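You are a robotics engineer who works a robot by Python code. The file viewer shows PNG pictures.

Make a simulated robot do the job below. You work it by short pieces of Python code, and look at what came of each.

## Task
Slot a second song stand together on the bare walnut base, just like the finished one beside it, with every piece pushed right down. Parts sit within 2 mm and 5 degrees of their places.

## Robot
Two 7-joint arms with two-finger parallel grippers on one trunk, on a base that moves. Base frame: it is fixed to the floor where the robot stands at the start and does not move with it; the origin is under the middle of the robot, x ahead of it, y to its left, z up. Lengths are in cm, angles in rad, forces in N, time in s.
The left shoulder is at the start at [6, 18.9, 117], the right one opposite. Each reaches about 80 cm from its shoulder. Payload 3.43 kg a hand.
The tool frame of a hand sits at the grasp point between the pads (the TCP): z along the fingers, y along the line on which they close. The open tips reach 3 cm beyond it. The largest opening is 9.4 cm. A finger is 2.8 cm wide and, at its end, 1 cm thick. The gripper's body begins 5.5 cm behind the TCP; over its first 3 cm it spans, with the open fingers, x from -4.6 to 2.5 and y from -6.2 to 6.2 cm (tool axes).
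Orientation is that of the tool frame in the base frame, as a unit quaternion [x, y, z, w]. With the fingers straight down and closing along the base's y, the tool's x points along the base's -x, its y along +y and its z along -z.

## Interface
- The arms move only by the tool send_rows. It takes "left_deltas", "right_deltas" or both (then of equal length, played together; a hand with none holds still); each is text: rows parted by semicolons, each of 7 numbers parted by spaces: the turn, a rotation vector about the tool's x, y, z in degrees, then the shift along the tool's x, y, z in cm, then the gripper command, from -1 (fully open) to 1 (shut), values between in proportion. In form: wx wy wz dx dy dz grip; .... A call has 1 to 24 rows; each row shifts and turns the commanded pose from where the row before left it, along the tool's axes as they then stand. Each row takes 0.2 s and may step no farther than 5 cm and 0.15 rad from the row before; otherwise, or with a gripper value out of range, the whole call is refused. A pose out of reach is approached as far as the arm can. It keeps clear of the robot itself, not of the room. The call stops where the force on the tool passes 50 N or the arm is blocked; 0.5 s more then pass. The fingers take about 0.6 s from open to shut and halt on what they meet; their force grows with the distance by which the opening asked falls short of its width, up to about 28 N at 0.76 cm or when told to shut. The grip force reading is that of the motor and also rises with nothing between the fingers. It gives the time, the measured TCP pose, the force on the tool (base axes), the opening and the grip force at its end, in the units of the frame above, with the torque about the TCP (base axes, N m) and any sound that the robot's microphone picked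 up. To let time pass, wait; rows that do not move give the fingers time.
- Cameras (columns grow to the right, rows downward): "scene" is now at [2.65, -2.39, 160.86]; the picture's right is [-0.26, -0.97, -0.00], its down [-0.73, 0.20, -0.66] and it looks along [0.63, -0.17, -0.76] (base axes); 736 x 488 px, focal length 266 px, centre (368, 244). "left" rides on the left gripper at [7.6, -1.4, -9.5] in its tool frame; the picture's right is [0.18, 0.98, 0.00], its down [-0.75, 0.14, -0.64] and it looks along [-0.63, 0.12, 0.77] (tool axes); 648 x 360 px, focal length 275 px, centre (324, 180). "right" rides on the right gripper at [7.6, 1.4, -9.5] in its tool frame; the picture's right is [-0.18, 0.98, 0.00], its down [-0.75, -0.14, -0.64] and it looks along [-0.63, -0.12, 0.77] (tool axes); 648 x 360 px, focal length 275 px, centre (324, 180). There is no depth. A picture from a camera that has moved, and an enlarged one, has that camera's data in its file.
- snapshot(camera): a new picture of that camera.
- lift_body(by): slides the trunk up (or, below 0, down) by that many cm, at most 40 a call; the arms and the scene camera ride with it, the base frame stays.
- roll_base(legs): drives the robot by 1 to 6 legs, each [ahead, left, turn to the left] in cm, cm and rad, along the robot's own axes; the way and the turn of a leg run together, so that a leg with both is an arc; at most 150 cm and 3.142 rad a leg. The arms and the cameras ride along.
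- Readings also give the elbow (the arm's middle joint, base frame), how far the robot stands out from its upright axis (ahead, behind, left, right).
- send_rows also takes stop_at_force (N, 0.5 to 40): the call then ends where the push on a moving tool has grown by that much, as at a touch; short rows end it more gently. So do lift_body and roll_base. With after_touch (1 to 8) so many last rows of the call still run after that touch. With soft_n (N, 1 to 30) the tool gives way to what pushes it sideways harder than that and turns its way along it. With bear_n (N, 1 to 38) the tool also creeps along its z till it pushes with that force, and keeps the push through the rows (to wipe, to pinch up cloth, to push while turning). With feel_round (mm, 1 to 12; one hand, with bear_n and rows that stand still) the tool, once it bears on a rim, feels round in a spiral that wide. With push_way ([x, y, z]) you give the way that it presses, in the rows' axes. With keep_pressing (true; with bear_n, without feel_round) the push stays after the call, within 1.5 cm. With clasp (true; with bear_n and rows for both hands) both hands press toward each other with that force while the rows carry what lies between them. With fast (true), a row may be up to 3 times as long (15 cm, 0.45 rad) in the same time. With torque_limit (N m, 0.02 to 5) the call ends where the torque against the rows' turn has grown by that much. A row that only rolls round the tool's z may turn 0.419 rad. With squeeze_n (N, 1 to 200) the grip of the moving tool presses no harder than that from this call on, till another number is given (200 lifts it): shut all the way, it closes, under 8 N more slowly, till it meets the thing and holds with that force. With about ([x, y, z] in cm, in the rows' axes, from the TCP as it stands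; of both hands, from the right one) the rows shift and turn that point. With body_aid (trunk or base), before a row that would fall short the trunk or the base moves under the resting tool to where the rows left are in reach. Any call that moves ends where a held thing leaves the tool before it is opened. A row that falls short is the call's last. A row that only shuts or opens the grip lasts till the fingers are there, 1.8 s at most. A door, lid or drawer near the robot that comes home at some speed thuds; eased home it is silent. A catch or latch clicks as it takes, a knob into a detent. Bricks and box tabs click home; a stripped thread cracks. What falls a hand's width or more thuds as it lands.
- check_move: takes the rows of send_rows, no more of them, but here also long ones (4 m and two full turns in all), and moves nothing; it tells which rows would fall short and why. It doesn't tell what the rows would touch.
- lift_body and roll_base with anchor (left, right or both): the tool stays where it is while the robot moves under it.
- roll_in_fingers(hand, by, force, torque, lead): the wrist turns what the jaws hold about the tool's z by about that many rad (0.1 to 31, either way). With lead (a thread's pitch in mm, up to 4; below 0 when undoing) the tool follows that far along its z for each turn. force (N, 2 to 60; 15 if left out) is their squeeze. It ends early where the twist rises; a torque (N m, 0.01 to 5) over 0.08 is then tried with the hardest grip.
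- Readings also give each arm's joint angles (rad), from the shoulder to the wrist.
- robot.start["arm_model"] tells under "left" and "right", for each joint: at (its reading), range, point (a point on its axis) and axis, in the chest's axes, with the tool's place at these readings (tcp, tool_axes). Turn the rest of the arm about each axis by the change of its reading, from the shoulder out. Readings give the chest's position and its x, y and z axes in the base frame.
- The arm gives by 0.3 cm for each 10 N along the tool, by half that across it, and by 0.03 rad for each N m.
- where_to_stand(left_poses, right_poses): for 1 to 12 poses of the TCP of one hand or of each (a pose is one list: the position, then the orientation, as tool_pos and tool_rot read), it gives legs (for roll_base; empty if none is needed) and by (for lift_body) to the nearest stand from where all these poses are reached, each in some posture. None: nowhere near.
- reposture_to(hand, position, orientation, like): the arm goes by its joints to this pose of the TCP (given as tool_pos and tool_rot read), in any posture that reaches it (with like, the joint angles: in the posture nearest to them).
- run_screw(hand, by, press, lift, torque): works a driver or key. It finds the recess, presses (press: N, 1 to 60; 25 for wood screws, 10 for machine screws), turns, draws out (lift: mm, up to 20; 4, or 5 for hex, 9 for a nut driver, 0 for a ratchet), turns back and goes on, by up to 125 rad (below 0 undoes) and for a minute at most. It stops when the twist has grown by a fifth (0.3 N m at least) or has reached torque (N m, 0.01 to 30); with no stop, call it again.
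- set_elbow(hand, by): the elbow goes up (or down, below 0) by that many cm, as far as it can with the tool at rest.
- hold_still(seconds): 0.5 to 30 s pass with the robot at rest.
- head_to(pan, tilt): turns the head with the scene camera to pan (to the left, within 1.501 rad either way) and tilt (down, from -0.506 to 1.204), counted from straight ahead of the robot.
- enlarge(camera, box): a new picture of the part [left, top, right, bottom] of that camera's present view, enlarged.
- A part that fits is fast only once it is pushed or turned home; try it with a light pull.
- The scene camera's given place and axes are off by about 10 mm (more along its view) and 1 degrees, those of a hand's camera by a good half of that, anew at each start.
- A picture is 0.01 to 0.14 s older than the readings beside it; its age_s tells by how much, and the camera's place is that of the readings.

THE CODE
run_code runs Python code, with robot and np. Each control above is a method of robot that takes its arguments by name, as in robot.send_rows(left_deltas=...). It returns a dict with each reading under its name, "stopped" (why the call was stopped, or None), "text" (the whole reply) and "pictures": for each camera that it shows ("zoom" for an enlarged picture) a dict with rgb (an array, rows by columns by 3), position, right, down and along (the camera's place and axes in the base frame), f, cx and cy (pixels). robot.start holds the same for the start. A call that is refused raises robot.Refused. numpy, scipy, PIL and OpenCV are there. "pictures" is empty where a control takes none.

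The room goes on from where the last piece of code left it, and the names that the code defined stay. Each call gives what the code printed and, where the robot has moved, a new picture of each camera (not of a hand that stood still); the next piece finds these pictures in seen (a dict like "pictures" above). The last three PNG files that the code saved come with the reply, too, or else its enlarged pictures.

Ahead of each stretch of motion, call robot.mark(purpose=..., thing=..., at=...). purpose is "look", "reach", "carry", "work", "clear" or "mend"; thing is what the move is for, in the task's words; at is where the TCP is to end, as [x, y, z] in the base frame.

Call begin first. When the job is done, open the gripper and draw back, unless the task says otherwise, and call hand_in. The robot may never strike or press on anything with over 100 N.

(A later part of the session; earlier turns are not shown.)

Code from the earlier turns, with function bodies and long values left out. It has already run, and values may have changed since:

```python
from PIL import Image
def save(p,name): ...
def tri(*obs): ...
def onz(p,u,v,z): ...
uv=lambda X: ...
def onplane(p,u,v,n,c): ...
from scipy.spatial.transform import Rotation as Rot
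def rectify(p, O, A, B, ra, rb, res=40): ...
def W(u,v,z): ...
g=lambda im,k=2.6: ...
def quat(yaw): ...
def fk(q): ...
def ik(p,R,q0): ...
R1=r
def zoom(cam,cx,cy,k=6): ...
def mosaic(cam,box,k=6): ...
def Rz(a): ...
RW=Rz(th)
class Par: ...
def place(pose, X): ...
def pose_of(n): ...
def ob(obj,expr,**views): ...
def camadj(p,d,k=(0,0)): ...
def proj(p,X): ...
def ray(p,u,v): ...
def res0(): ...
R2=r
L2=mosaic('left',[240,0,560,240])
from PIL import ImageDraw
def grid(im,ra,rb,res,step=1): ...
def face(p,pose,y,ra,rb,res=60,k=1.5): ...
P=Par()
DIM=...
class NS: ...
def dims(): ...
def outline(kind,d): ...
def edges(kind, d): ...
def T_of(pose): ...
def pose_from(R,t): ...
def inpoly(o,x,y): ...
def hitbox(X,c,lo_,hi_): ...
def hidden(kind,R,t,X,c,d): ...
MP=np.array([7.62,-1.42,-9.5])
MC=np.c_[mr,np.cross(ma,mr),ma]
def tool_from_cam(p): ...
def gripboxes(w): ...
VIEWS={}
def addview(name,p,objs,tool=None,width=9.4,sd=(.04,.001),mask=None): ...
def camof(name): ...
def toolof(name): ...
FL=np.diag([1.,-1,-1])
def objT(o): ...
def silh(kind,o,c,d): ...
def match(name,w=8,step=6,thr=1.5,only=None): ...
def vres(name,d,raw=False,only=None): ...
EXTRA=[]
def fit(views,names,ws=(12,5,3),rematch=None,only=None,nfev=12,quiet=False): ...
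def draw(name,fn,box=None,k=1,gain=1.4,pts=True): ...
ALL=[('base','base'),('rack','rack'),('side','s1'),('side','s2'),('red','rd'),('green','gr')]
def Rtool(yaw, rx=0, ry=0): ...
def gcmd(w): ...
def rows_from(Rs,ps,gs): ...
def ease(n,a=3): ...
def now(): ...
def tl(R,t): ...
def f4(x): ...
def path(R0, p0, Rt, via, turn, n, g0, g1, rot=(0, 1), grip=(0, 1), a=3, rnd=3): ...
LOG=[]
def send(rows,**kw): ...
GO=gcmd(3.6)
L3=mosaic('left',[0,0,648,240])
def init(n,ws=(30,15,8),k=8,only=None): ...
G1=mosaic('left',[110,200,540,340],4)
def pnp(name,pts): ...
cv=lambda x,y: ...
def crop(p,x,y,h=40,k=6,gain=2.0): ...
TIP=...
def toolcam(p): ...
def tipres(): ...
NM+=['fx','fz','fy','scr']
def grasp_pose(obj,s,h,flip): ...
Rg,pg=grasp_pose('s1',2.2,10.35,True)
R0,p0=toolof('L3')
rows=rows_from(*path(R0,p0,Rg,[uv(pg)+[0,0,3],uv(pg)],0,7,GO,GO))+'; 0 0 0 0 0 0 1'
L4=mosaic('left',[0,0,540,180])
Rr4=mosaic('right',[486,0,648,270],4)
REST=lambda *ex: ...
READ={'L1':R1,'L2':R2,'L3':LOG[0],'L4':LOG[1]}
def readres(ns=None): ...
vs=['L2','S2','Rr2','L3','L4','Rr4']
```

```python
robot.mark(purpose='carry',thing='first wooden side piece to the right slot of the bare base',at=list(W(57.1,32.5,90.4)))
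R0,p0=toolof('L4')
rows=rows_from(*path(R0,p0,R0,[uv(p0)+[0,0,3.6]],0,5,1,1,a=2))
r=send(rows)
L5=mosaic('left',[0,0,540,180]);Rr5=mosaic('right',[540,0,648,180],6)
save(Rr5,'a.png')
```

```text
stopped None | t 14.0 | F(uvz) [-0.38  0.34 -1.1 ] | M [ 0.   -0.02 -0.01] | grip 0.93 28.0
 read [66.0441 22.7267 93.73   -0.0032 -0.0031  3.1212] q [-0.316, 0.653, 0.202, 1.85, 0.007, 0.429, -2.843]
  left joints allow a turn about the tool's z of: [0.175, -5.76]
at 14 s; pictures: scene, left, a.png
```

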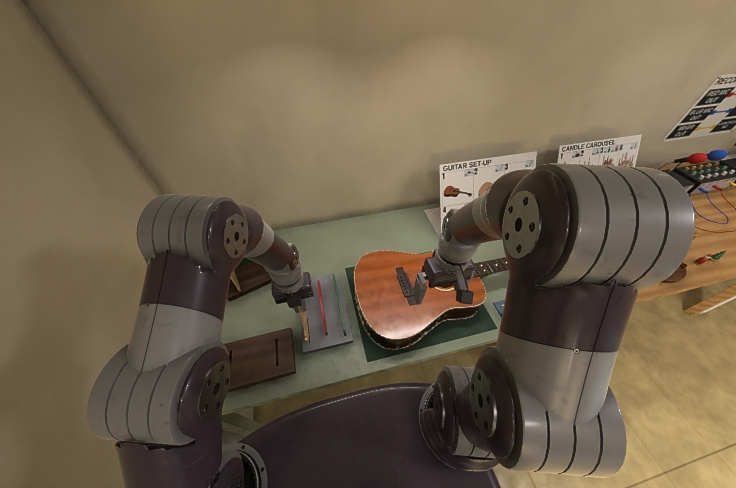

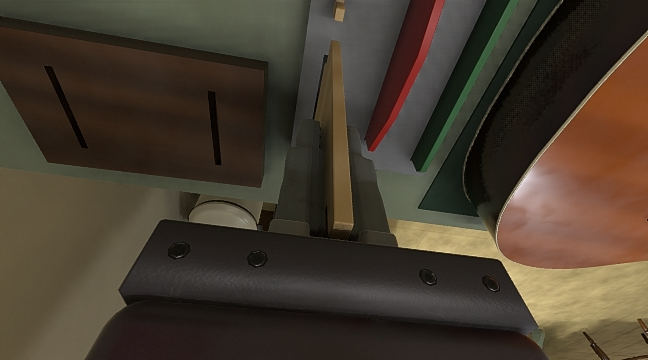

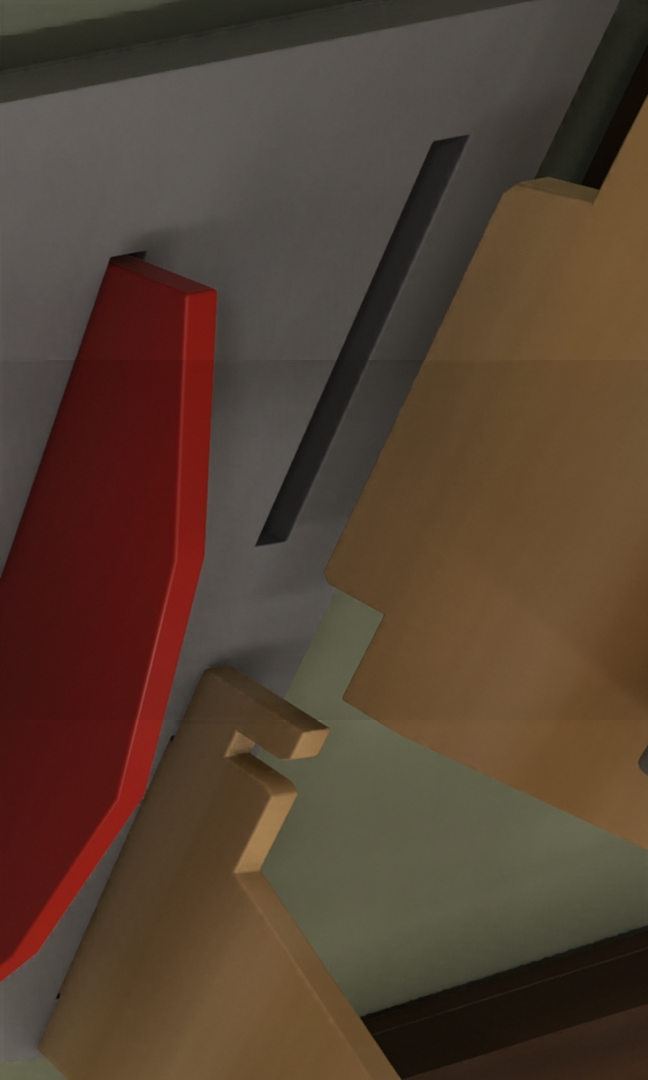

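```python
addview('L5',L5,REST('s1')+[('side',('h1','L5'))],width=.9,sd=(.1,.002));READ['L5']=LOG[-1]
addview('Rr5',Rr5,REST('s1')+[('side',('h1','L5'))],tool=tool_from_cam(L5),width=.9,sd=(.1,.002))
EXTRA[:]=[]
init('L5',only=['base','rack','rd','gr'],ws=(25,12,6));init('Rr5',only=['rack','rd','gr','s2'],ws=(12,5))
Image.fromarray(face(camof('Rr5'),pose_from(*objT(('h1','L5'))),-.3,(-7,7),(-3,3),res=100)).save('a.png')
for n in('tL','tD','tcw','tch'):P.sd[n][:]=.3
fit(['Rr5'],['tL','tD','tcw','tch','h1'],ws=(14,7,4),only=[('h1','L5')]);P.show()
EXTRA[:]=[tipres,readres];NM+=['tL','tD','tcw','tch']
vs=['L2','S2','Rr2','L3','L4','Rr4','L5','Rr5']
fit(vs,NM+['h1']+['n_'+n for n in vs],ws=(3,),rematch=['L5','Rr5'],nfev=6,quiet=True)
fit(vs,NM+['h1']+['n_'+n for n in vs],ws=(4,3),nfev=6);P.show()
for n in('L2','L3','L4','L5'):print(n,f4(tl(*tool_from_cam(VIEWS[n]['p']))),f4(tl(*toolof(n))))
draw('L5','b.png',box=(1750,150,2250,800),k=2);draw('Rr5','c.png')
```

```text
Rr5 {'rack': (51, 0.18), 's2': (83, 0.19), 'rd': (126, 0.27), 'h1': (143, 0.15)}
tL [4.0357] +- [0.0079]
tD [1.7926] +- [0.0168]
tcw [0.2212] +- [0.0271]
tch [0.179] +- [0.0209]
h1 [ -2.1809   0.0009 -10.1005   0.001    0.0021  -0.0038] +- [0.0341 0.0657 0.0639 0.006  0.0037 0.0037]
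L2 {'base': (314, 0.16), 'rack': (130, 0.33), 's1': (140, 0.38), 's2': (160, 0.29), 'rd': (128, 0.09), 'gr': (61, 0.11)}
S2 {'base': (300, 0.13), 'rack': (167, 0.19), 's1': (81, 0.15), 's2': (18, 0.11), 'rd': (48, 0.16), 'gr': (61, 0.62)}
Rr2 {'base': (3, 0.67), 'rack': (83, 0.08), 's1': (100, 0.18), 's2': (160, 0.24), 'rd': (102, 0.15), 'gr': (56, 0.11)}
L3 {'base': (439, 0.18), 'rack': (108, 0.27), 's1': (208, 0.33), 's2': (52, 0.34), 'rd': (125, 0.16), 'gr': (56, 0.36)}
L4 {'base': (341, 0.24), 'rack': (24, 0.64), 'rd': (121, 0.34), 'gr': (30, 0.53), 'h1': (89, 0.52), 's2': (60, 0.24)}
Rr4 {'rack': (83, 0.07), 's2': (162, 0.23), 'rd': (102, 0.18), 'gr': (56, 0.14), 'h1': (89, 0.26), 'base': (3, 0.52)}
L5 {'base': (419, 0.32), 'rack': (47, 0.55), 'rd': (139, 0.36), 'gr': (56, 0.49), 's2': (40, 0.13), 'h1': (122, 0.19)}
Rr5 {'rack': (51, 0.19), 's2': (83, 0.19), 'rd': (128, 0.24), 'h1': (144, 0.14)}
cs [ 0.0539 -0.2517 -0.135  -0.0027  0.0003 -0.0095] +- [0.1455 0.1567 0.2161 0.0023 0.0024 0.0024]
cl [-0.1579 -0.059  -1.0987  0.0038  0.0059 -0.0024] +- [0.0238 0.0376 0.0821 0.0008 0.0014 0.0011]
cr [-0.6105  0.2007 -1.1355 -0.0059  0.0036  0.0108] +- [0.1119 0.1045 0.1127 0.0013 0.0017 0.0019]
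zt [80.0938] +- [0.0932]
base [59.2909 39.1255  0.003 ] +- [0.0544 0.0599 0.0017]
rack [70.3924 17.2189 79.7006  0.     -0.     -0.0215] +- [0.0443 0.0399 0.0933 0.0001 0.0001 0.0018]
s1 [63.8195 22.9637 79.7342 -0.0005  0.0015 -0.0222] +- [0.0419 0.0379 0.0938 0.0005 0.0014 0.0018]
s2 [77.2325 22.6625 79.7258 -0.0004  0.0009 -0.0219] +- [0.0496 0.0424 0.0949 0.0007 0.0013 0.0018]
rd [70.3974 17.2136 77.8112 -0.0013  0.0004 -0.0217] +- [0.0434 0.0407 0.459  0.0014 0.001  0.0018]
gr [70.2797 11.6223 77.782  -0.0014 -0.0006 -0.0219] +- [0.0466 0.0484 0.6603 0.0042 0.001  0.0018]
bu [6.6963] +- [0.0168]
bv [11.1636] +- [0.0282]
su [4.1174] +- [0.0105]
sv [6.6025] +- [0.0167]
sw [0.3298] +- [0.0016]
ru [13.1953] +- [0.0331]
rv [7.6085] +- [0.019]
t [0.2999] +- [0.0015]
L [6.0918] +- [0.0154]
H [15.2492] +- [0.0405]
sT [2.2339] +- [0.0185]
sB [4.6464] +- [0.0229]
sJ [-2.2412] +- [0.0091]
hS [3.2372] +- [0.0149]
hB [1.6717] +- [0.0632]
nG [-4.887] +- [0.0125]
nR [3.4337] +- [0.0205]
rL [9.6424] +- [0.0248]
rE [4.1304] +- [0.4512]
rA [7.4031] +- [0.4512]
rN [6.3312] +- [0.4512]
gL [11.1659] +- [0.0288]
gH [4.783] +- [0.6555]
bev [0.051] +- [0.0054]
fx [1.4344] +- [0.0165]
fz [3.0278] +- [0.0486]
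fy [0.0774] +- [0.0188]
scr [ 2.4254  2.1997  4.0079 -6.4165] +- [0.0556 0.0248 0.0445 0.0716]
tL [4.062] +- [0.0114]
tD [1.7972] +- [0.01]
tcw [0.2275] +- [0.0327]
tch [0.1919] +- [0.0217]
h1 [ -2.1947   0.0108 -10.1632   0.001    0.0047  -0.0013] +- [0.0369 0.0189 0.078  0.0009 0.0013 0.0018]
n_L2 [-0.143   0.0781 -0.1791  0.0014 -0.0008  0.0014] +- [0.0445 0.0571 0.0575 0.001  0.0009 0.0008]
n_S2 [ 0.0015 -0.007  -0.0009 -0.0001  0.     -0.0003] +- [0.0987 0.0987 0.0997 0.002  0.002  0.002 ]
n_Rr2 [-0.1512  0.0629 -0.0273 -0.0009  0.0003  0.0003] +- [0.0601 0.0672 0.0609 0.0012 0.0012 0.0013]
n_L3 [ 0.0606  0.0051 -0.0708  0.0009  0.0015  0.0017] +- [0.0371 0.0397 0.0375 0.0009 0.0008 0.0008]
n_L4 [ 0.0466 -0.0644  0.157  -0.0007 -0.0005 -0.0006] +- [0.0371 0.0419 0.0407 0.0009 0.0008 0.0008]
n_Rr4 [0.0157 0.0017 0.035  0.0004 0.0008 0.    ] +- [0.0601 0.0674 0.0609 0.0012 0.0012 0.0012]
n_L5 [ 0.0727 -0.0392  0.0182 -0.001   0.     -0.0016] +- [0.0371 0.0403 0.0384 0.0009 0.0008 0.0008]
n_Rr5 [ 0.0856 -0.0483 -0.0392 -0.0001 -0.0007  0.0009] +- [0.0609 0.0687 0.0613 0.0012 0.0012 0.0013]
L2 [ 64.5388  19.7893 112.6058  -0.004   -0.0002  -0.0064] [ 64.4981  19.6274 112.7829  -0.0039   0.0013  -0.008 ]
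L3 [67.2441 23.5562 98.8078  0.0045  0.0031  3.124 ] [67.3067 23.4857 98.8581  0.0024  0.0018  3.1237]
L4 [66.0087 22.9248 90.0958  0.0014 -0.0056  3.1226] [65.9589 22.8761 89.9392  0.0021 -0.0047  3.1227]
L5 [66.1026 22.9664 93.6432 -0.0048 -0.003   3.1213] [66.1232 22.896  93.6123 -0.0039 -0.0018  3.1225]
at 14 s; pictures: a.png, b.png, c.png
```

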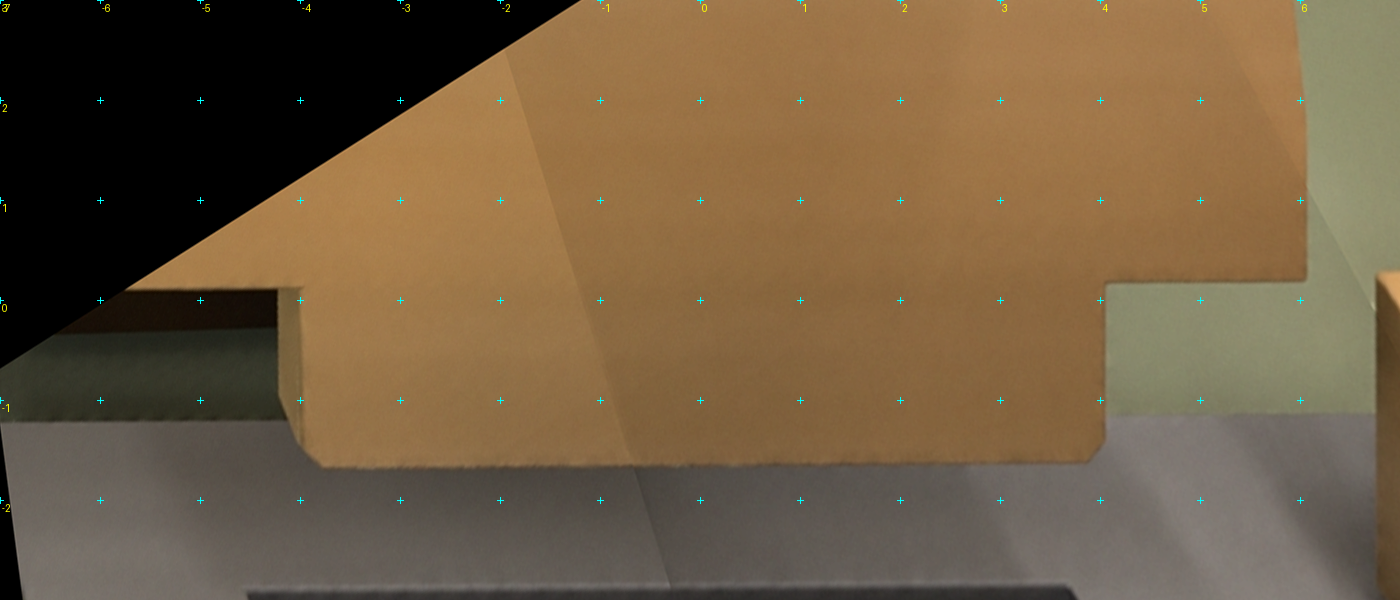

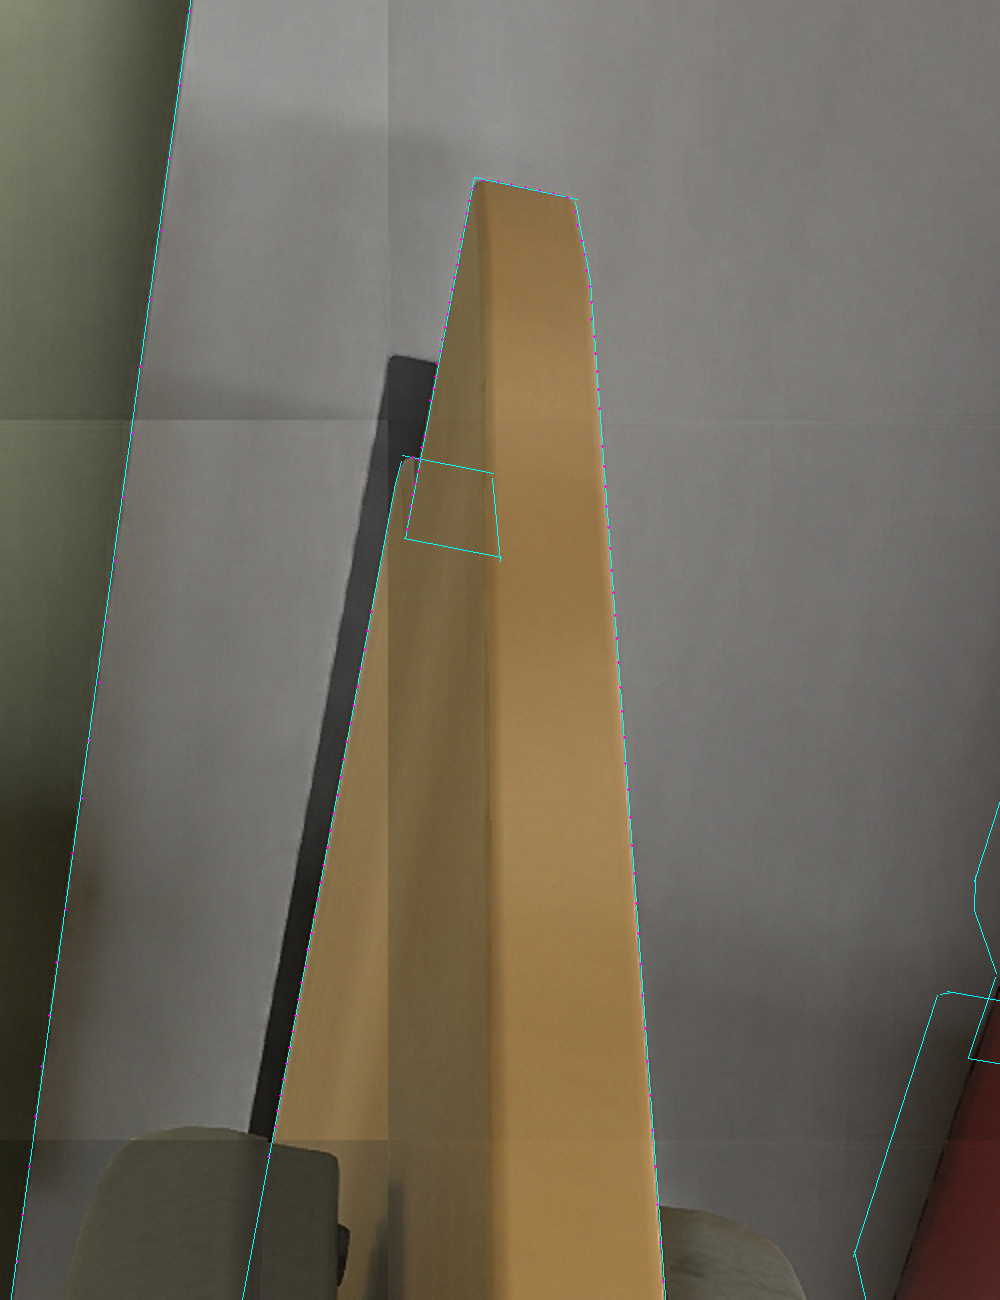

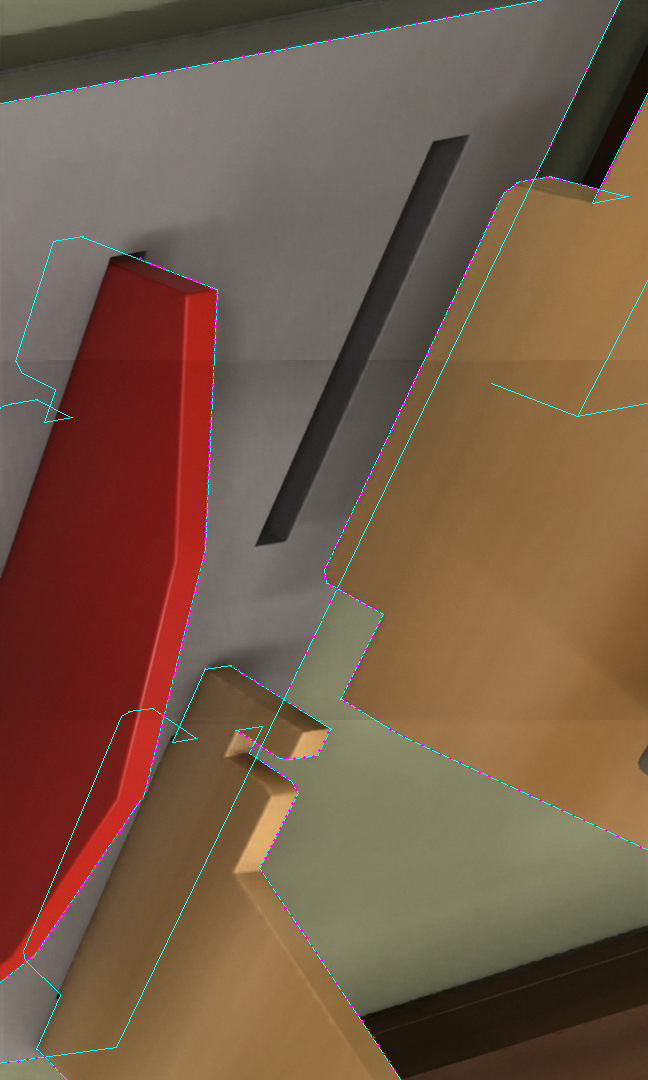

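```python
def tool_for(h,Ro,to):
    x=P[h];R=Ro@Rot.from_rotvec(x[3:]).as_matrix().T@FL;return R,to-R@FL@x[:3]
def side_goal(sgn,up=0,base='base'):
    R,t=objT(base);return R@Rz(np.pi),t+R@np.array([0,sgn*P['sv'],up])
Rg,pg=tool_for('h1',*side_goal(-1,1.8+1.0));print(f4(tl(Rg,pg)))
R0,p0=toolof('L5')
pa=path(R0,p0,Rg,[[64.5,24.3,98],[58.3,31.6,97.5],uv(pg)+[0,0,2],uv(pg)],np.pi,24,1,1,rnd=2)
rows=rows_from(*pa)
def clearance(pa,h,kind,obsts):
    d=dims();o=outline(kind,d);o=np.vstack([np.linspace(a,b,6) for a,b in zip(o,np.roll(o,-1,0))]);X=np.c_[o[:,0],0*o[:,0],o[:,1]];x=P[h];res={}
    for k,n in obsts:
        Ro,to=objT(n)
        if k in('base','rack'):
            hu,hv=(d.bu,d.bv) if k=='base' else (d.ru,d.rv);a,b=np.meshgrid(np.linspace(-hu,hu,50),np.linspace(-hv,hv,50));Y=np.c_[a.ravel(),b.ravel(),0*a.ravel()]
        else:
            a,b=np.meshgrid(np.arange(-12,12,.25),np.arange(-2,16,.25));m=inpoly(outline(k,d),a,b);Y=np.c_[a[m],0*a[m],b[m]]
        from scipy.spatial import cKDTree
        tr=cKDTree(Y@Ro.T+to)
        res[n]=np.array([tr.query(X@(R@FL@Rot.from_rotvec(x[3:]).as_matrix()).T+t+R@FL@x[:3])[0].min() for R,t in zip(pa[0],pa[1])])
        print(n,np.round(res[n],1))
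clearance(pa,'h1','side',REST('s1'))
print(robot.check_move(left_deltas=rows)['text'])
```

```text
[57.1638 32.5145 93.0673  0.001   0.0047  0.0043]
base [5.2 5.4 5.4 5.3 5.3 5.5 5.8 5.9 5.9 5.9 5.8 5.7 5.7 5.6 5.6 5.5 5.4 5.1 4.7 4.1 3.3 2.4 1.7 1.2 1. ]
rack [2.  2.1 2.5 3.3 4.1 4.9 5.5 5.9 6.2 6.2 6.2 6.1 6.1 6.  6.  5.9 5.8 5.8 5.8 5.8 6.  6.4 6.9 7.5 7.5]
s2 [ 1.4  1.5  2.1  3.1  4.3  5.4  6.3  7.3  8.2  9.2  9.9 10.3 10.3 10.1  9.8  9.5  9.   8.8  8.7  8.8  9.   9.6 10.4 11.1 11.4]
rd [ 5.5  5.4  4.9  4.5  4.3  4.2  4.4  4.5  4.6  4.8  4.9  5.1  5.4  5.5  5.9  6.5  7.3  8.3  9.3 10.4 11.5 12.7 13.9 14.9 15.1]
gr [11.1 10.9 10.3  9.6  9.1  8.7  8.4  8.3  8.3  8.3  8.5  8.9  9.3 10.  10.8 11.8 12.8 13.9 15.  16.1 17.2 18.4 19.5 20.5 20.7]
every row is in reach
at 14 s; pictures: scene
```

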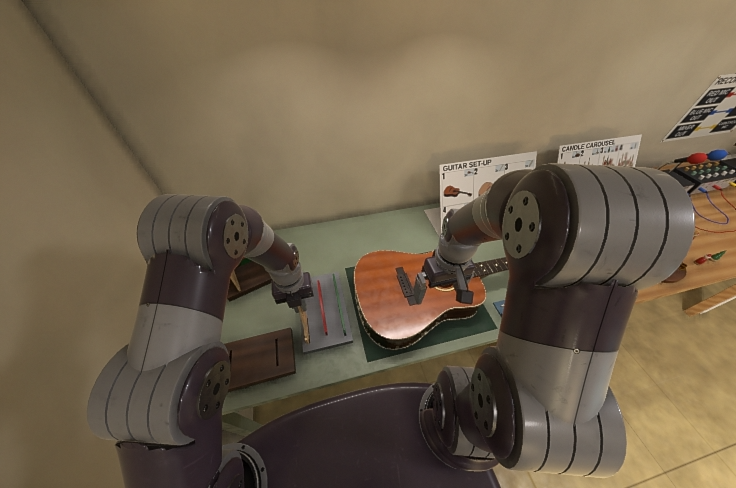

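```python
r=send(rows)
L6=mosaic('left',[108,0,648,180])
def rel(name,h,goal):
    R,t=objT((h,name));Rg_,tg_=goal
    return np.r_[RW.T@(t-tg_),RW.T@Rot.from_matrix(R@Rg_.T).as_rotvec()]
def ptsrel(name,h,goal,pts):
    R,t=objT((h,name));Rg_,tg_=goal;X=np.array(pts,float)
    return (X@R.T+t-X@Rg_.T-tg_)@RW
addview('L6',L6,REST('s1')+[('side',('h1','L6'))],width=.9,sd=(.1,.002));READ['L6']=LOG[-1]
EXTRA[:]=[]
init('L6',only=['base','rack','rd','gr','s2'],ws=(30,15,6,3))
print(P['n_L6'],f4(rel('L6','h1',side_goal(-1))))
match('L6',4)
draw('L6','a.png',k=.6)
```

```text
stopped None | t 19.0 | F(uvz) [-0.74  0.32  0.4 ] | M [ 0.02 -0.02  0.02] | grip 0.93 28.4
 read [57.069  32.382  92.98    0.0032  0.0032  0.005 ] q [-0.089, 0.438, 0.38, 2.19, -0.021, 0.134, 0.122]
  left joints allow a turn about the tool's z of: [3.142, -2.793]
[ 0.24 -0.08  0.05 -0.   -0.    0.  ] [-0.288   0.232   2.6595  0.0006 -0.0018 -0.0042]
at 19 s; pictures: scene, left, a.png
```

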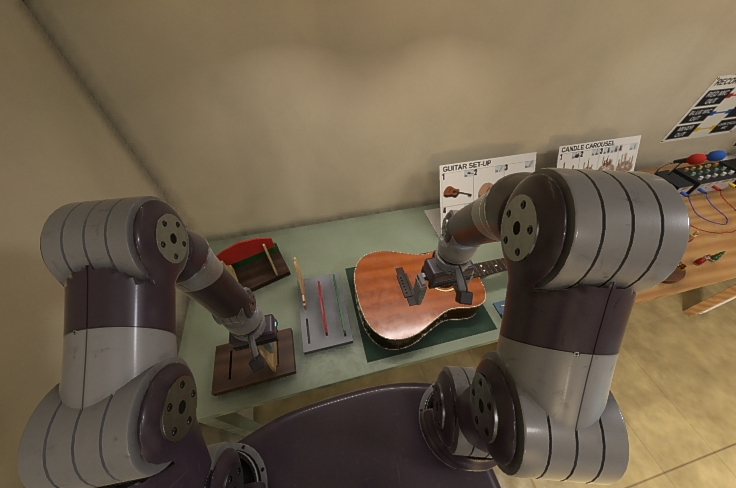

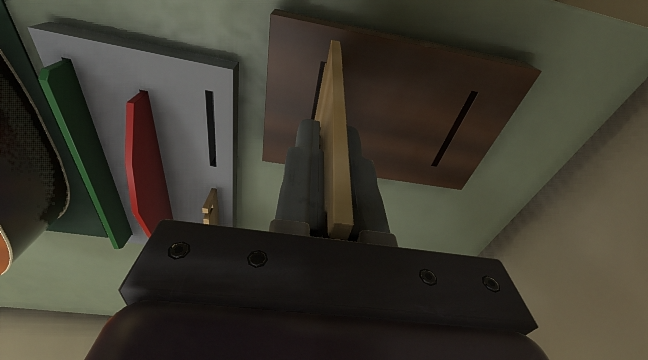

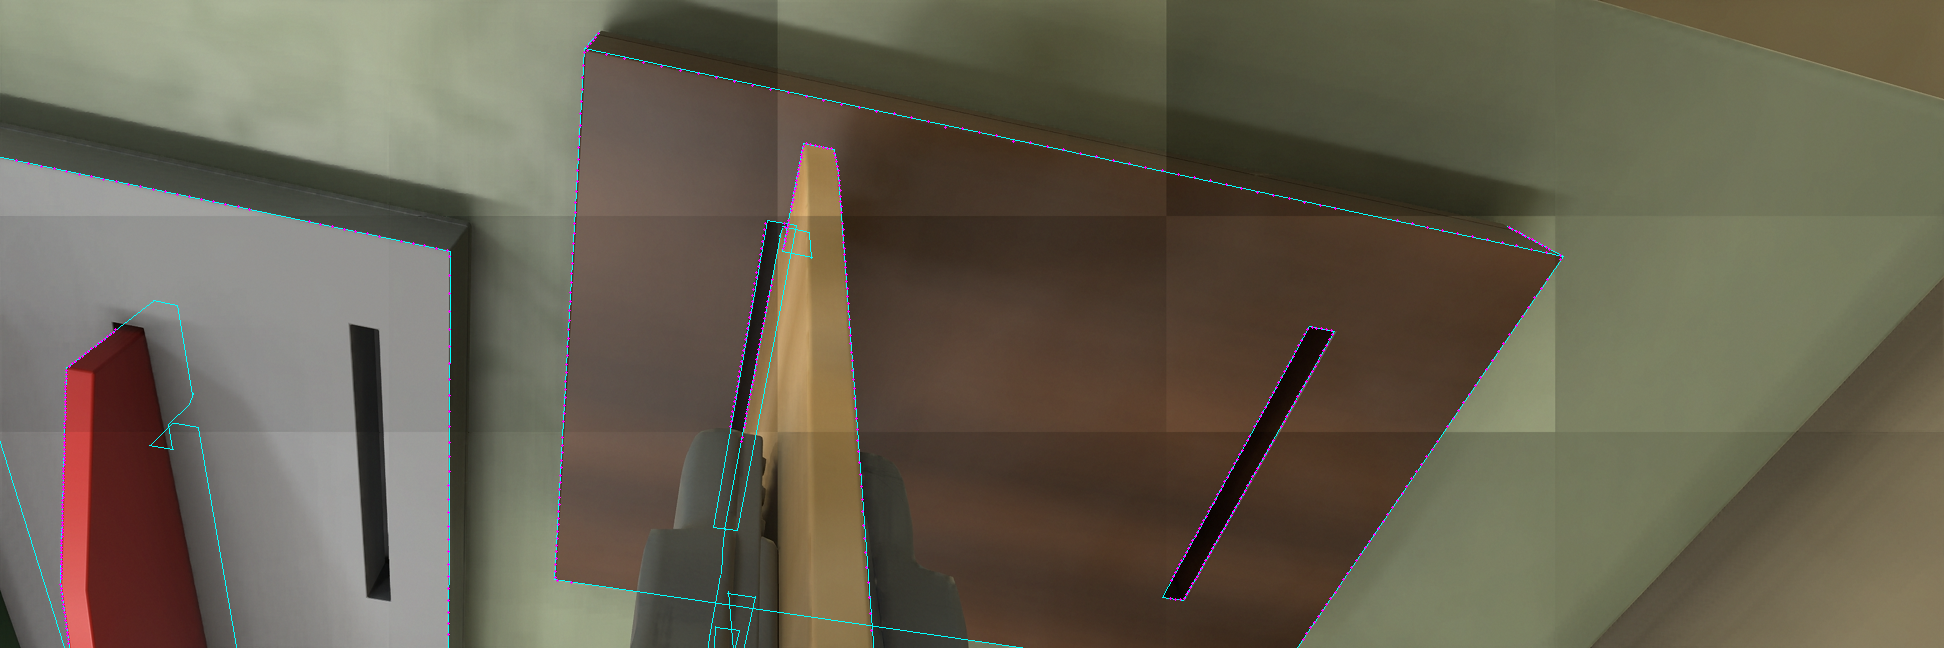

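```python
EXTRA[:]=[tipres,readres]
vs=['L2','Rr2','L3','L4','Rr4','L5','Rr5','L6']
NM.remove('cs')
fit(vs,NM+['h1']+['n_'+n for n in vs],ws=(3,),rematch=['L6'],nfev=8);P.show(['cl','zt','base','rack','h1','t','sv','sw','su','bu','bv','tL','tD','n_L6'])
print(f4(rel('L6','h1',side_goal(-1))),f4(tl(*toolof('L6'))))
EXTRA[:]=[]
init('L6',only=['base'],ws=(3,))
print(f4(rel('L6','h1',side_goal(-1))))
TAB=[(4,0,-1.8),(-4,0,-1.8)]
print(f4(ptsrel('L6','h1',side_goal(-1),TAB)))
def edgeres(name,o):
    v=VIEWS[name];M=[m for (k,oo),m in v['m'].items() if oo==o][0];r_=vres(name,dims(),True)[o]
    print(o,{int(i):(int((M[:,0]==i).sum()),round(float(np.median(r_[M[:,0]==i])),2)) for i in np.unique(M[:,0])})
edgeres('L6','base');edgeres('L6',('h1','L6'))
print(LOG[-1]['chest position'])
draw('L6','a.png',box=(1150,200,1500,760),k=2.5,pts=False)
```

```text
L2 {'base': (314, 0.14), 'rack': (130, 0.29), 's1': (140, 0.38), 's2': (160, 0.28), 'rd': (128, 0.1), 'gr': (61, 0.11)}
Rr2 {'base': (3, 0.95), 'rack': (83, 0.08), 's1': (100, 0.16), 's2': (160, 0.24), 'rd': (102, 0.18), 'gr': (56, 0.12)}
L3 {'base': (439, 0.21), 'rack': (108, 0.23), 's1': (208, 0.33), 's2': (52, 0.35), 'rd': (125, 0.18), 'gr': (56, 0.37)}
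L4 {'base': (341, 0.23), 'rack': (24, 0.82), 'rd': (121, 0.39), 'gr': (30, 0.58), 'h1': (89, 0.45), 's2': (60, 0.24)}
Rr4 {'rack': (83, 0.08), 's2': (162, 0.24), 'rd': (102, 0.21), 'gr': (56, 0.14), 'h1': (89, 0.26), 'base': (3, 0.76)}
L5 {'base': (419, 0.38), 'rack': (47, 0.41), 'rd': (139, 0.36), 'gr': (56, 0.49), 's2': (40, 0.13), 'h1': (122, 0.26)}
Rr5 {'rack': (51, 0.18), 's2': (83, 0.21), 'rd': (128, 0.29), 'h1': (144, 0.14)}
L6 {'base': (350, 0.28), 'rack': (59, 0.15), 'rd': (89, 0.27), 'h1': (123, 0.22)}
cl [-0.1432 -0.0641 -1.0699  0.0037  0.0058 -0.0027] +- [0.0228 0.0372 0.0754 0.0008 0.0013 0.0011]
zt [80.18] +- [0.0824]
base [59.3262 39.004   0.0043] +- [0.042  0.0485 0.0016]
rack [70.4139 17.1852 79.7827  0.     -0.     -0.02  ] +- [0.0393 0.0378 0.0827 0.0001 0.0001 0.0017]
h1 [ -2.1753   0.0006 -10.1199   0.0008   0.0051  -0.0012] +- [0.0302 0.0167 0.0712 0.0008 0.0012 0.0017]
t [0.2992] +- [0.0015]
sv [6.5808] +- [0.015]
sw [0.3298] +- [0.0015]
su [4.1013] +- [0.0094]
bu [6.6719] +- [0.0151]
bv [11.1225] +- [0.0252]
tL [4.0492] +- [0.0103]
tD [1.791] +- [0.0098]
n_L6 [ 0.0954 -0.0238  0.0565 -0.0011 -0.0033  0.0024] +- [0.0453 0.048  0.0406 0.001  0.0008 0.0007]
[-0.2854  0.2312  2.6424  0.0015 -0.0017 -0.0044] [56.9277 32.6296 92.9495  0.0023  0.0033  0.0011]
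[-0.3028  0.2378  2.6607  0.0001 -0.002  -0.0055]
[[-0.2992  0.2599  2.6527]
 [-0.2992  0.2161  2.6688]]
base {0: (59, 0.04), 1: (5, 1.01), 2: (3, 0.14), 4: (50, -0.39), 6: (58, 1.05), 7: (14, -0.0), 8: (38, 2.01), 11: (2, 1.26), 12: (55, -0.19), 13: (3, -0.46), 14: (59, 0.46), 15: (5, -0.53)}
('h1', 'L6') {3: (33, 0.07), 6: (27, -0.01), 32: (5, -0.16), 33: (50, 0.54), 55: (1, -0.23), 57: (7, 0.27)}
[28.54, -0.9, 117.24]
at 19 s; pictures: a.png
```

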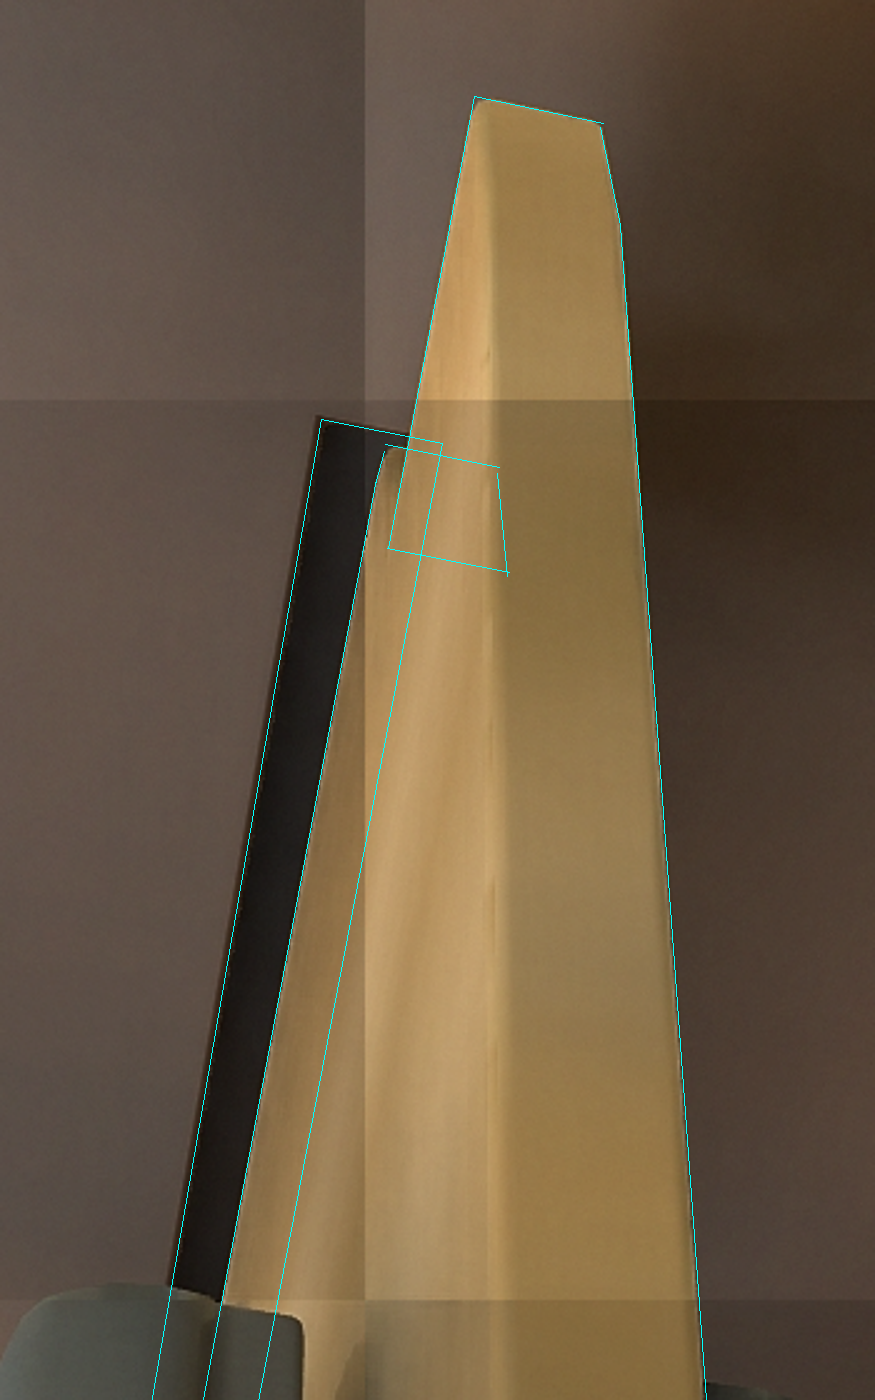

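```python
def correct(name,h,goal,n=3,gr=1,frac=1,**kw):
    R0,p0=toolof(name);Rg,pg=tool_for(h,*goal)
    return send(rows_from(*path(R0,p0,Rg,[uv(pg)],0,n,gr,gr,a=1.2)),**kw)
r=correct('L6','h1',side_goal(-1,1.8+.22))
def look(name,h,kind,objs,box=[216,0,540,180],ws=(20,8,3),sd=(.1,.002)):
    p=mosaic('left',box);addview(name,p,objs+([(kind,(h,name))] if h else []),width=LOG[-1]['left_grip_width'],sd=sd);READ[name]=LOG[-1]
    EXTRA[:]=[];init(name,only=[o for _,o in objs],ws=ws);match(name,4)
    print(name,{(o if isinstance(o,str) else o[0]):(len(r_),round(float(np.median(abs(r_))),2)) for o,r_ in vres(name,dims(),True).items()},'tool',f4(tl(*toolof(name))))
look('L7','h1','side',[('base','base')])
print(f4(rel('L7','h1',side_goal(-1))));print(f4(ptsrel('L7','h1',side_goal(-1),TAB)))
edgeres('L7','base');edgeres('L7',('h1','L7'))
draw('L7','a.png',box=(500,200,850,760),k=2.5,pts=False)
```

```text
stopped None | t 20.1 | F(uvz) [ 0.76  0.32 -0.4 ] | M [0.04 0.02 0.  ] | grip 0.93 28.2
 read [57.4451 32.2642 92.46    0.0025  0.0051  0.0113] q [-0.099, 0.463, 0.386, 2.168, -0.024, 0.131, 0.143]
  left joints allow a turn about the tool's z of: [3.142, -2.793]
L7 {'base': (295, 0.28), 'h1': (121, 0.41)} tool [57.2772 32.3075 92.3694  0.0038  0.0037  0.0122]
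[ 0.0606 -0.0517  2.0617  0.003  -0.0014  0.0067]
[[ 0.0632 -0.0729  2.0561]
 [ 0.0628 -0.0197  2.0674]]
base {0: (59, 0.48), 1: (4, 0.77), 2: (3, -0.33), 4: (43, -0.14), 6: (54, 1.43), 7: (4, 0.03), 8: (1, -0.79), 12: (59, 0.06), 13: (4, 0.01), 14: (59, 0.25), 15: (5, -0.43)}
('h1', 'L7') {3: (31, 0.48), 6: (27, 0.38), 32: (5, -0.55), 33: (50, 0.01), 55: (1, 0.01), 57: (7, 0.33)}
at 20 s; pictures: scene, left, a.png
```

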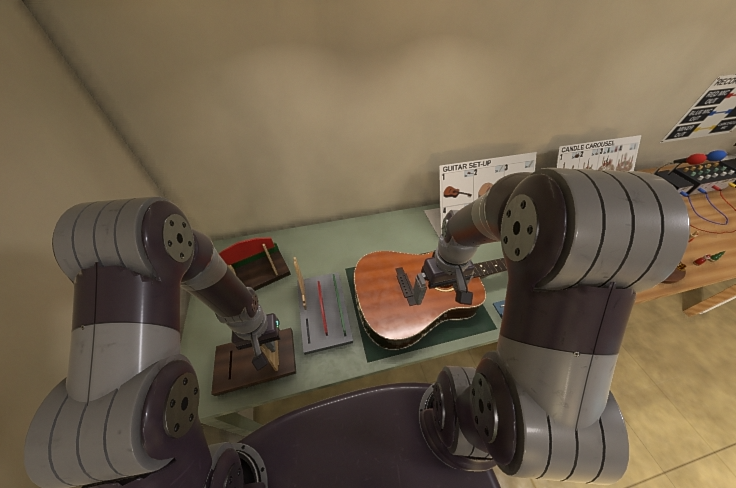

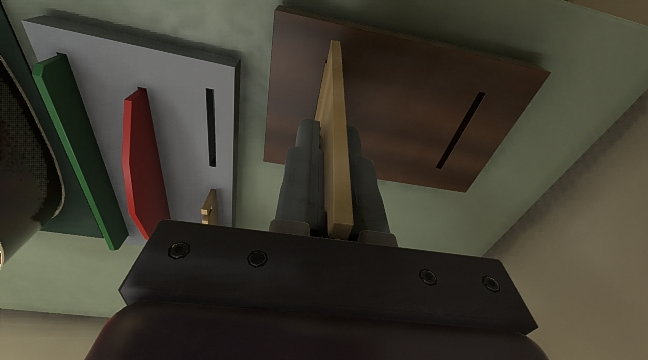

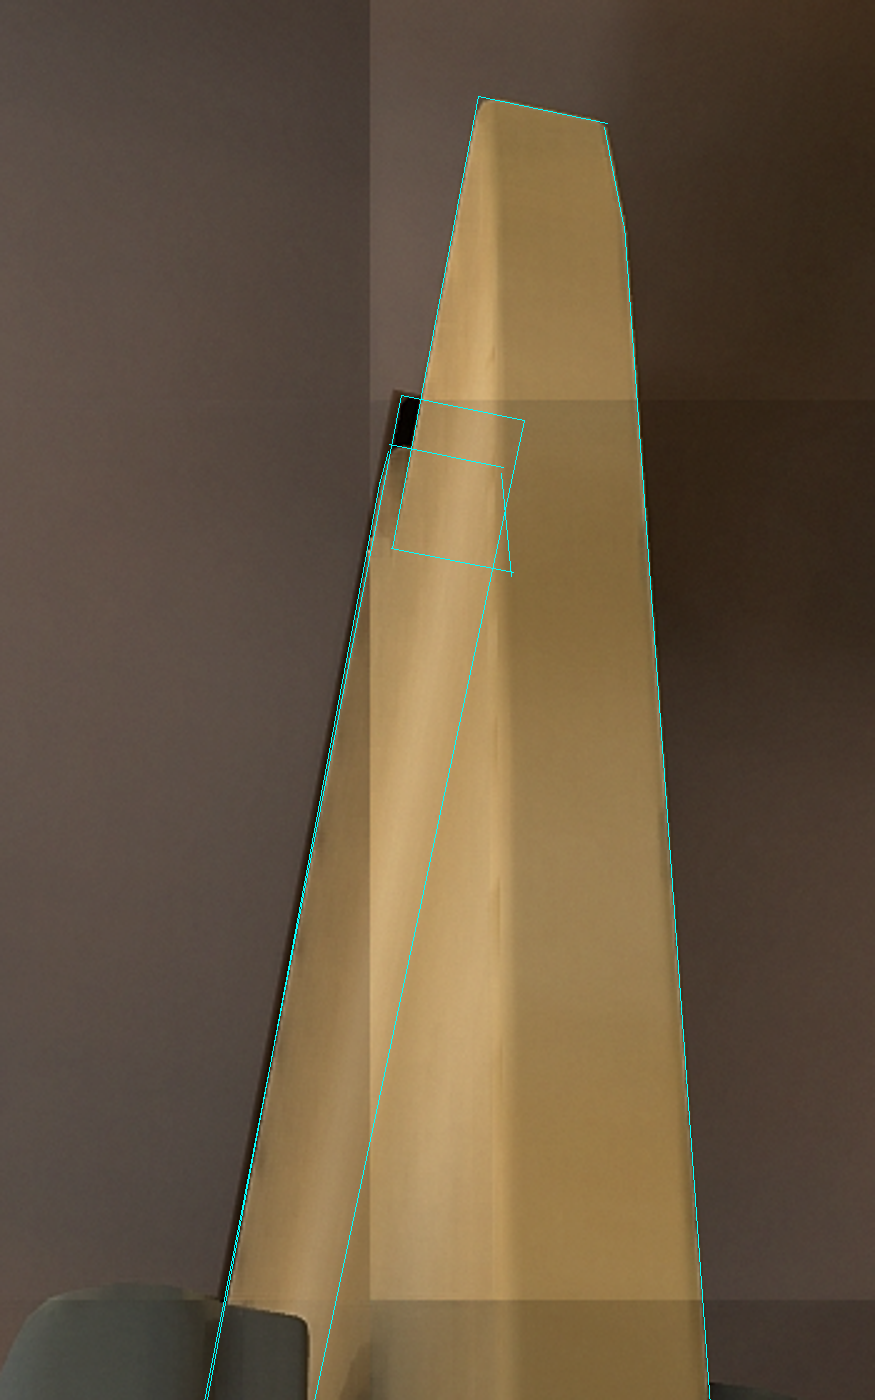

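```python
def seq(name,h,goals,gr=1):
    R0,p0=toolof(name);T=[(R0,p0)]+[tool_for(h,*g_) for g_ in goals]
    return rows_from([a for a,b in T],[b for a,b in T],[gr]*len(T))
rows=seq('L7','h1',[side_goal(-1,z_) for z_ in (1.98,1.88,1.76,1.62,1.45,1.25)])
r=send(rows,stop_at_force=5)
look('L8','h1','side',[('base','base')])
print(f4(rel('L8','h1',side_goal(-1))));print(f4(ptsrel('L8','h1',side_goal(-1),TAB)))
edgeres('L8','base');edgeres('L8',('h1','L8'))
draw('L8','a.png',box=(500,200,850,760),k=2.5,pts=False)
```

```text
stopped None | t 21.6 | F(uvz) [-0.82 -0.24  0.9 ] | M [ 0.02 -0.05  0.02] | grip 0.93 28.2
 read [57.5291 32.2522 91.8     0.0069  0.0044  0.0031] q [-0.099, 0.482, 0.396, 2.157, -0.035, 0.11, 0.143]
  left joints allow a turn about the tool's z of: [3.142, -2.967]
L8 {'base': (281, 0.27), 'h1': (34, 1.91)} tool [57.21   32.3481 91.5831  0.004   0.0052  0.0039]
[-0.0224 -0.0269  1.272   0.0032  0.0002 -0.0016]
[[-0.0227 -0.0147  1.2727]
 [-0.0227 -0.0277  1.2713]]
base {0: (59, 0.42), 1: (5, 0.73), 2: (2, -0.32), 4: (37, -0.18), 6: (51, 1.65), 12: (59, 0.01), 13: (4, -0.2), 14: (58, 0.31), 15: (6, -0.32)}
('h1', 'L8') {6: (20, -1.47), 32: (5, 1.93), 33: (6, -2.33), 57: (3, 0.54)}
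at 22 s; pictures: scene, left, a.png
```

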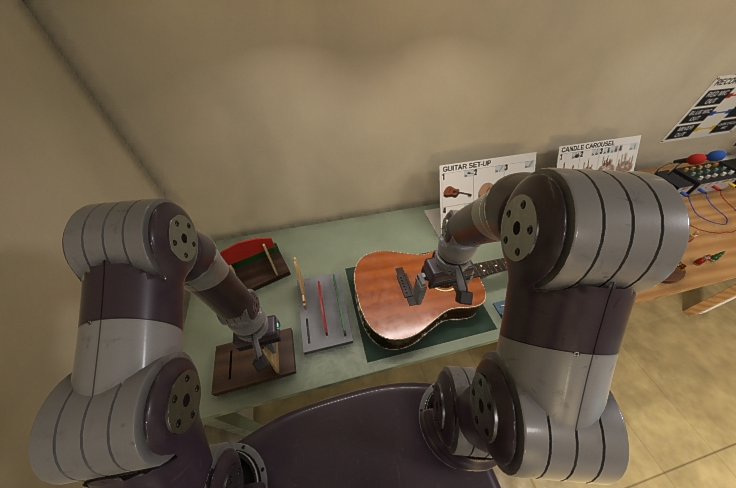

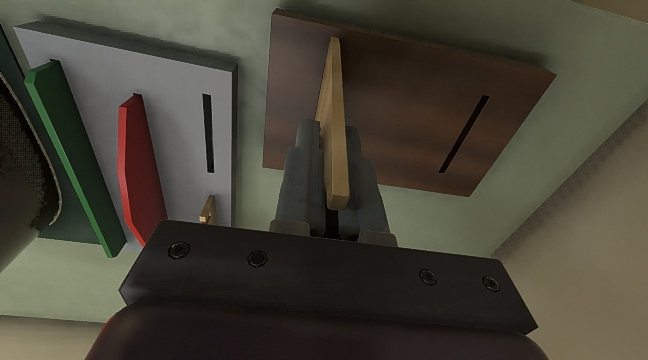

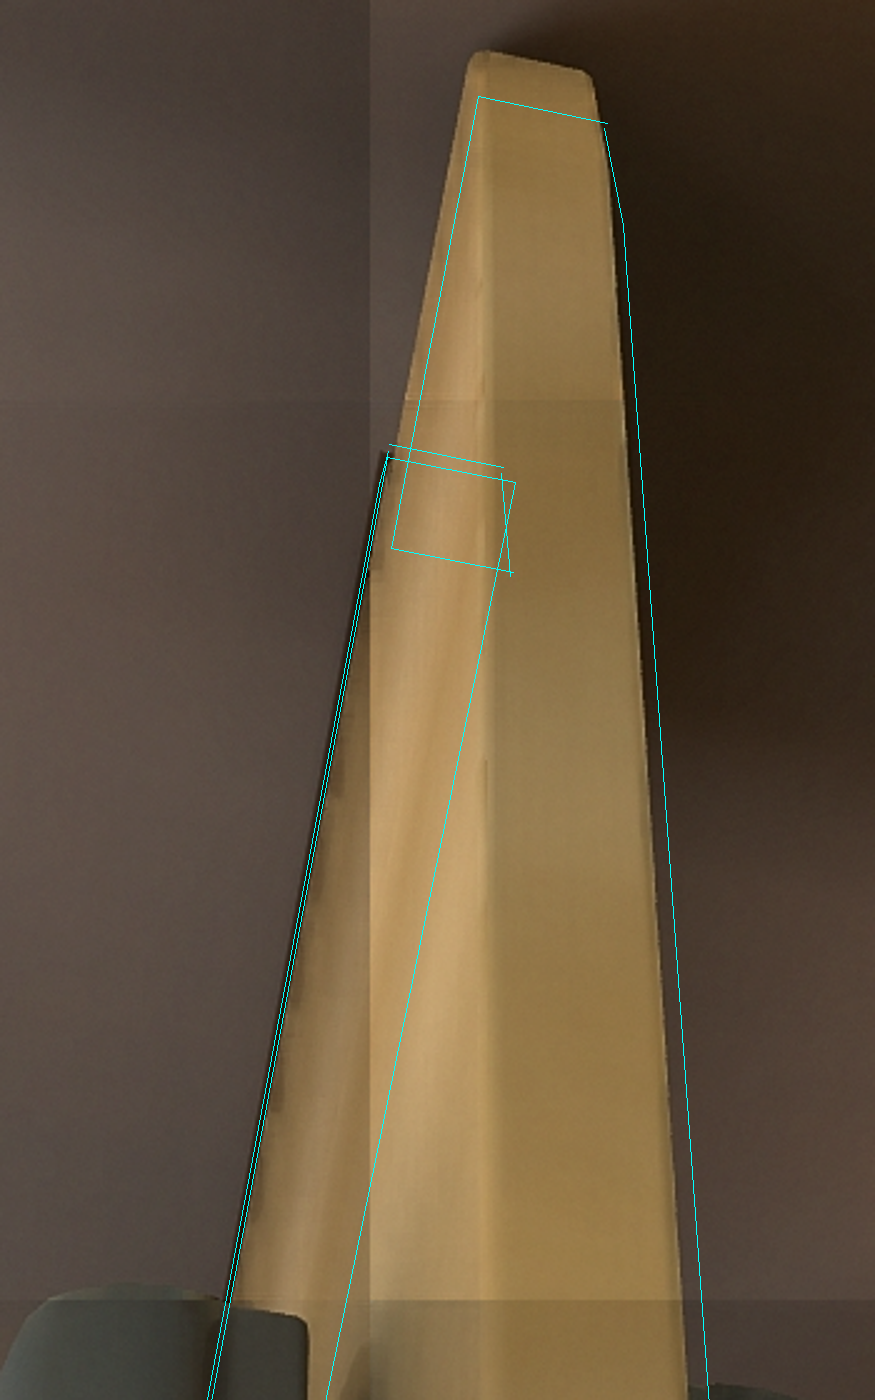

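```python
print(LOG[-1]['text'])
P.add('A',pose_from(*side_goal(-1,0)),[.3,.3,.7,.02,.02,.02])
VIEWS['L8']['objs']=[('base','base'),('side','A')];VIEWS['L8']['m']={}
L8b=mosaic('left',[216,0,432,240]);
addview('L8b',L8b,[('base','base'),('side','A')],width=.93);P.v['n_L8b']=P.v['n_L8'].copy()
fit(['L8b'],['A'],ws=(20,10,5,3),only=['A']);P.show();print(f4(P['A']-pose_from(*side_goal(-1,0))))
draw('L8b','a.png',box=(400,150,1000,1440),k=1.2)
S8=zoom('scene',255,358);Image.fromarray(g(S8['rgb'],1.4)).resize((1472,976),Image.BICUBIC).save('b.png')
```

```text
clock: 21.6
left_tool_pos: [65.37, -8.75, 91.8]
left_tool_rot: [0.315, 0.949, 0.004, -0.001]
left_ft_force: [-0.8, 0.3, 0.9]
left_torque: [-0.01, -0.05, 0.02]
left_grip_width: 0.93
left_gripper_force: 28.2
left_joint angles: [-0.099, 0.482, 0.396, 2.157, -0.035, 0.11, 0.143]
left_elbow: [60.63, -4.56, 138.7]
right_tool_pos: [36.58, -41.52, 106.03]
right_tool_rot: [0.321, 0.947, 0.0, -0.001]
right_ft_force: [0.4, 0.5, 0.3]
right_torque: [0.0, 0.01, 0.01]
right_grip_width: 9.4
right_gripper_force: 0.0
right_joint angles: [0.325, -0.162, 0.593, 2.059, 0.0, 0.653, -0.326]
right_elbow: [25.77, -25.28, 145.81]
left joints allow a turn about the tool's z of: [3.142, -2.967]
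trunk travel left (down, up): [-74.2, 24.8]
robot x, y, heading: [28.15, -1.22, -0.656]
stands out: [38.6, 25.3, 26.7, 33.5]
chest position: [28.54, -0.9, 117.24]
chest axes: [[0.7948, -0.6068, -0.001], [0.6068, 0.7948, 0.0003], [0.0006, -0.0008, 1.0]]
head pan, tilt: [-0.264, 0.855]
L8b {'A': (171, 0.15)}
A [59.3871 32.4241 80.2634 -0.0059  0.0049 -3.1361] +- [0.0056 0.0087 0.0281 0.0004 0.0013 0.0015]
[ 0.0325  0.0008  0.0834 -0.0059  0.0049  0.0012]
at 22 s; pictures: a.png, b.png
```

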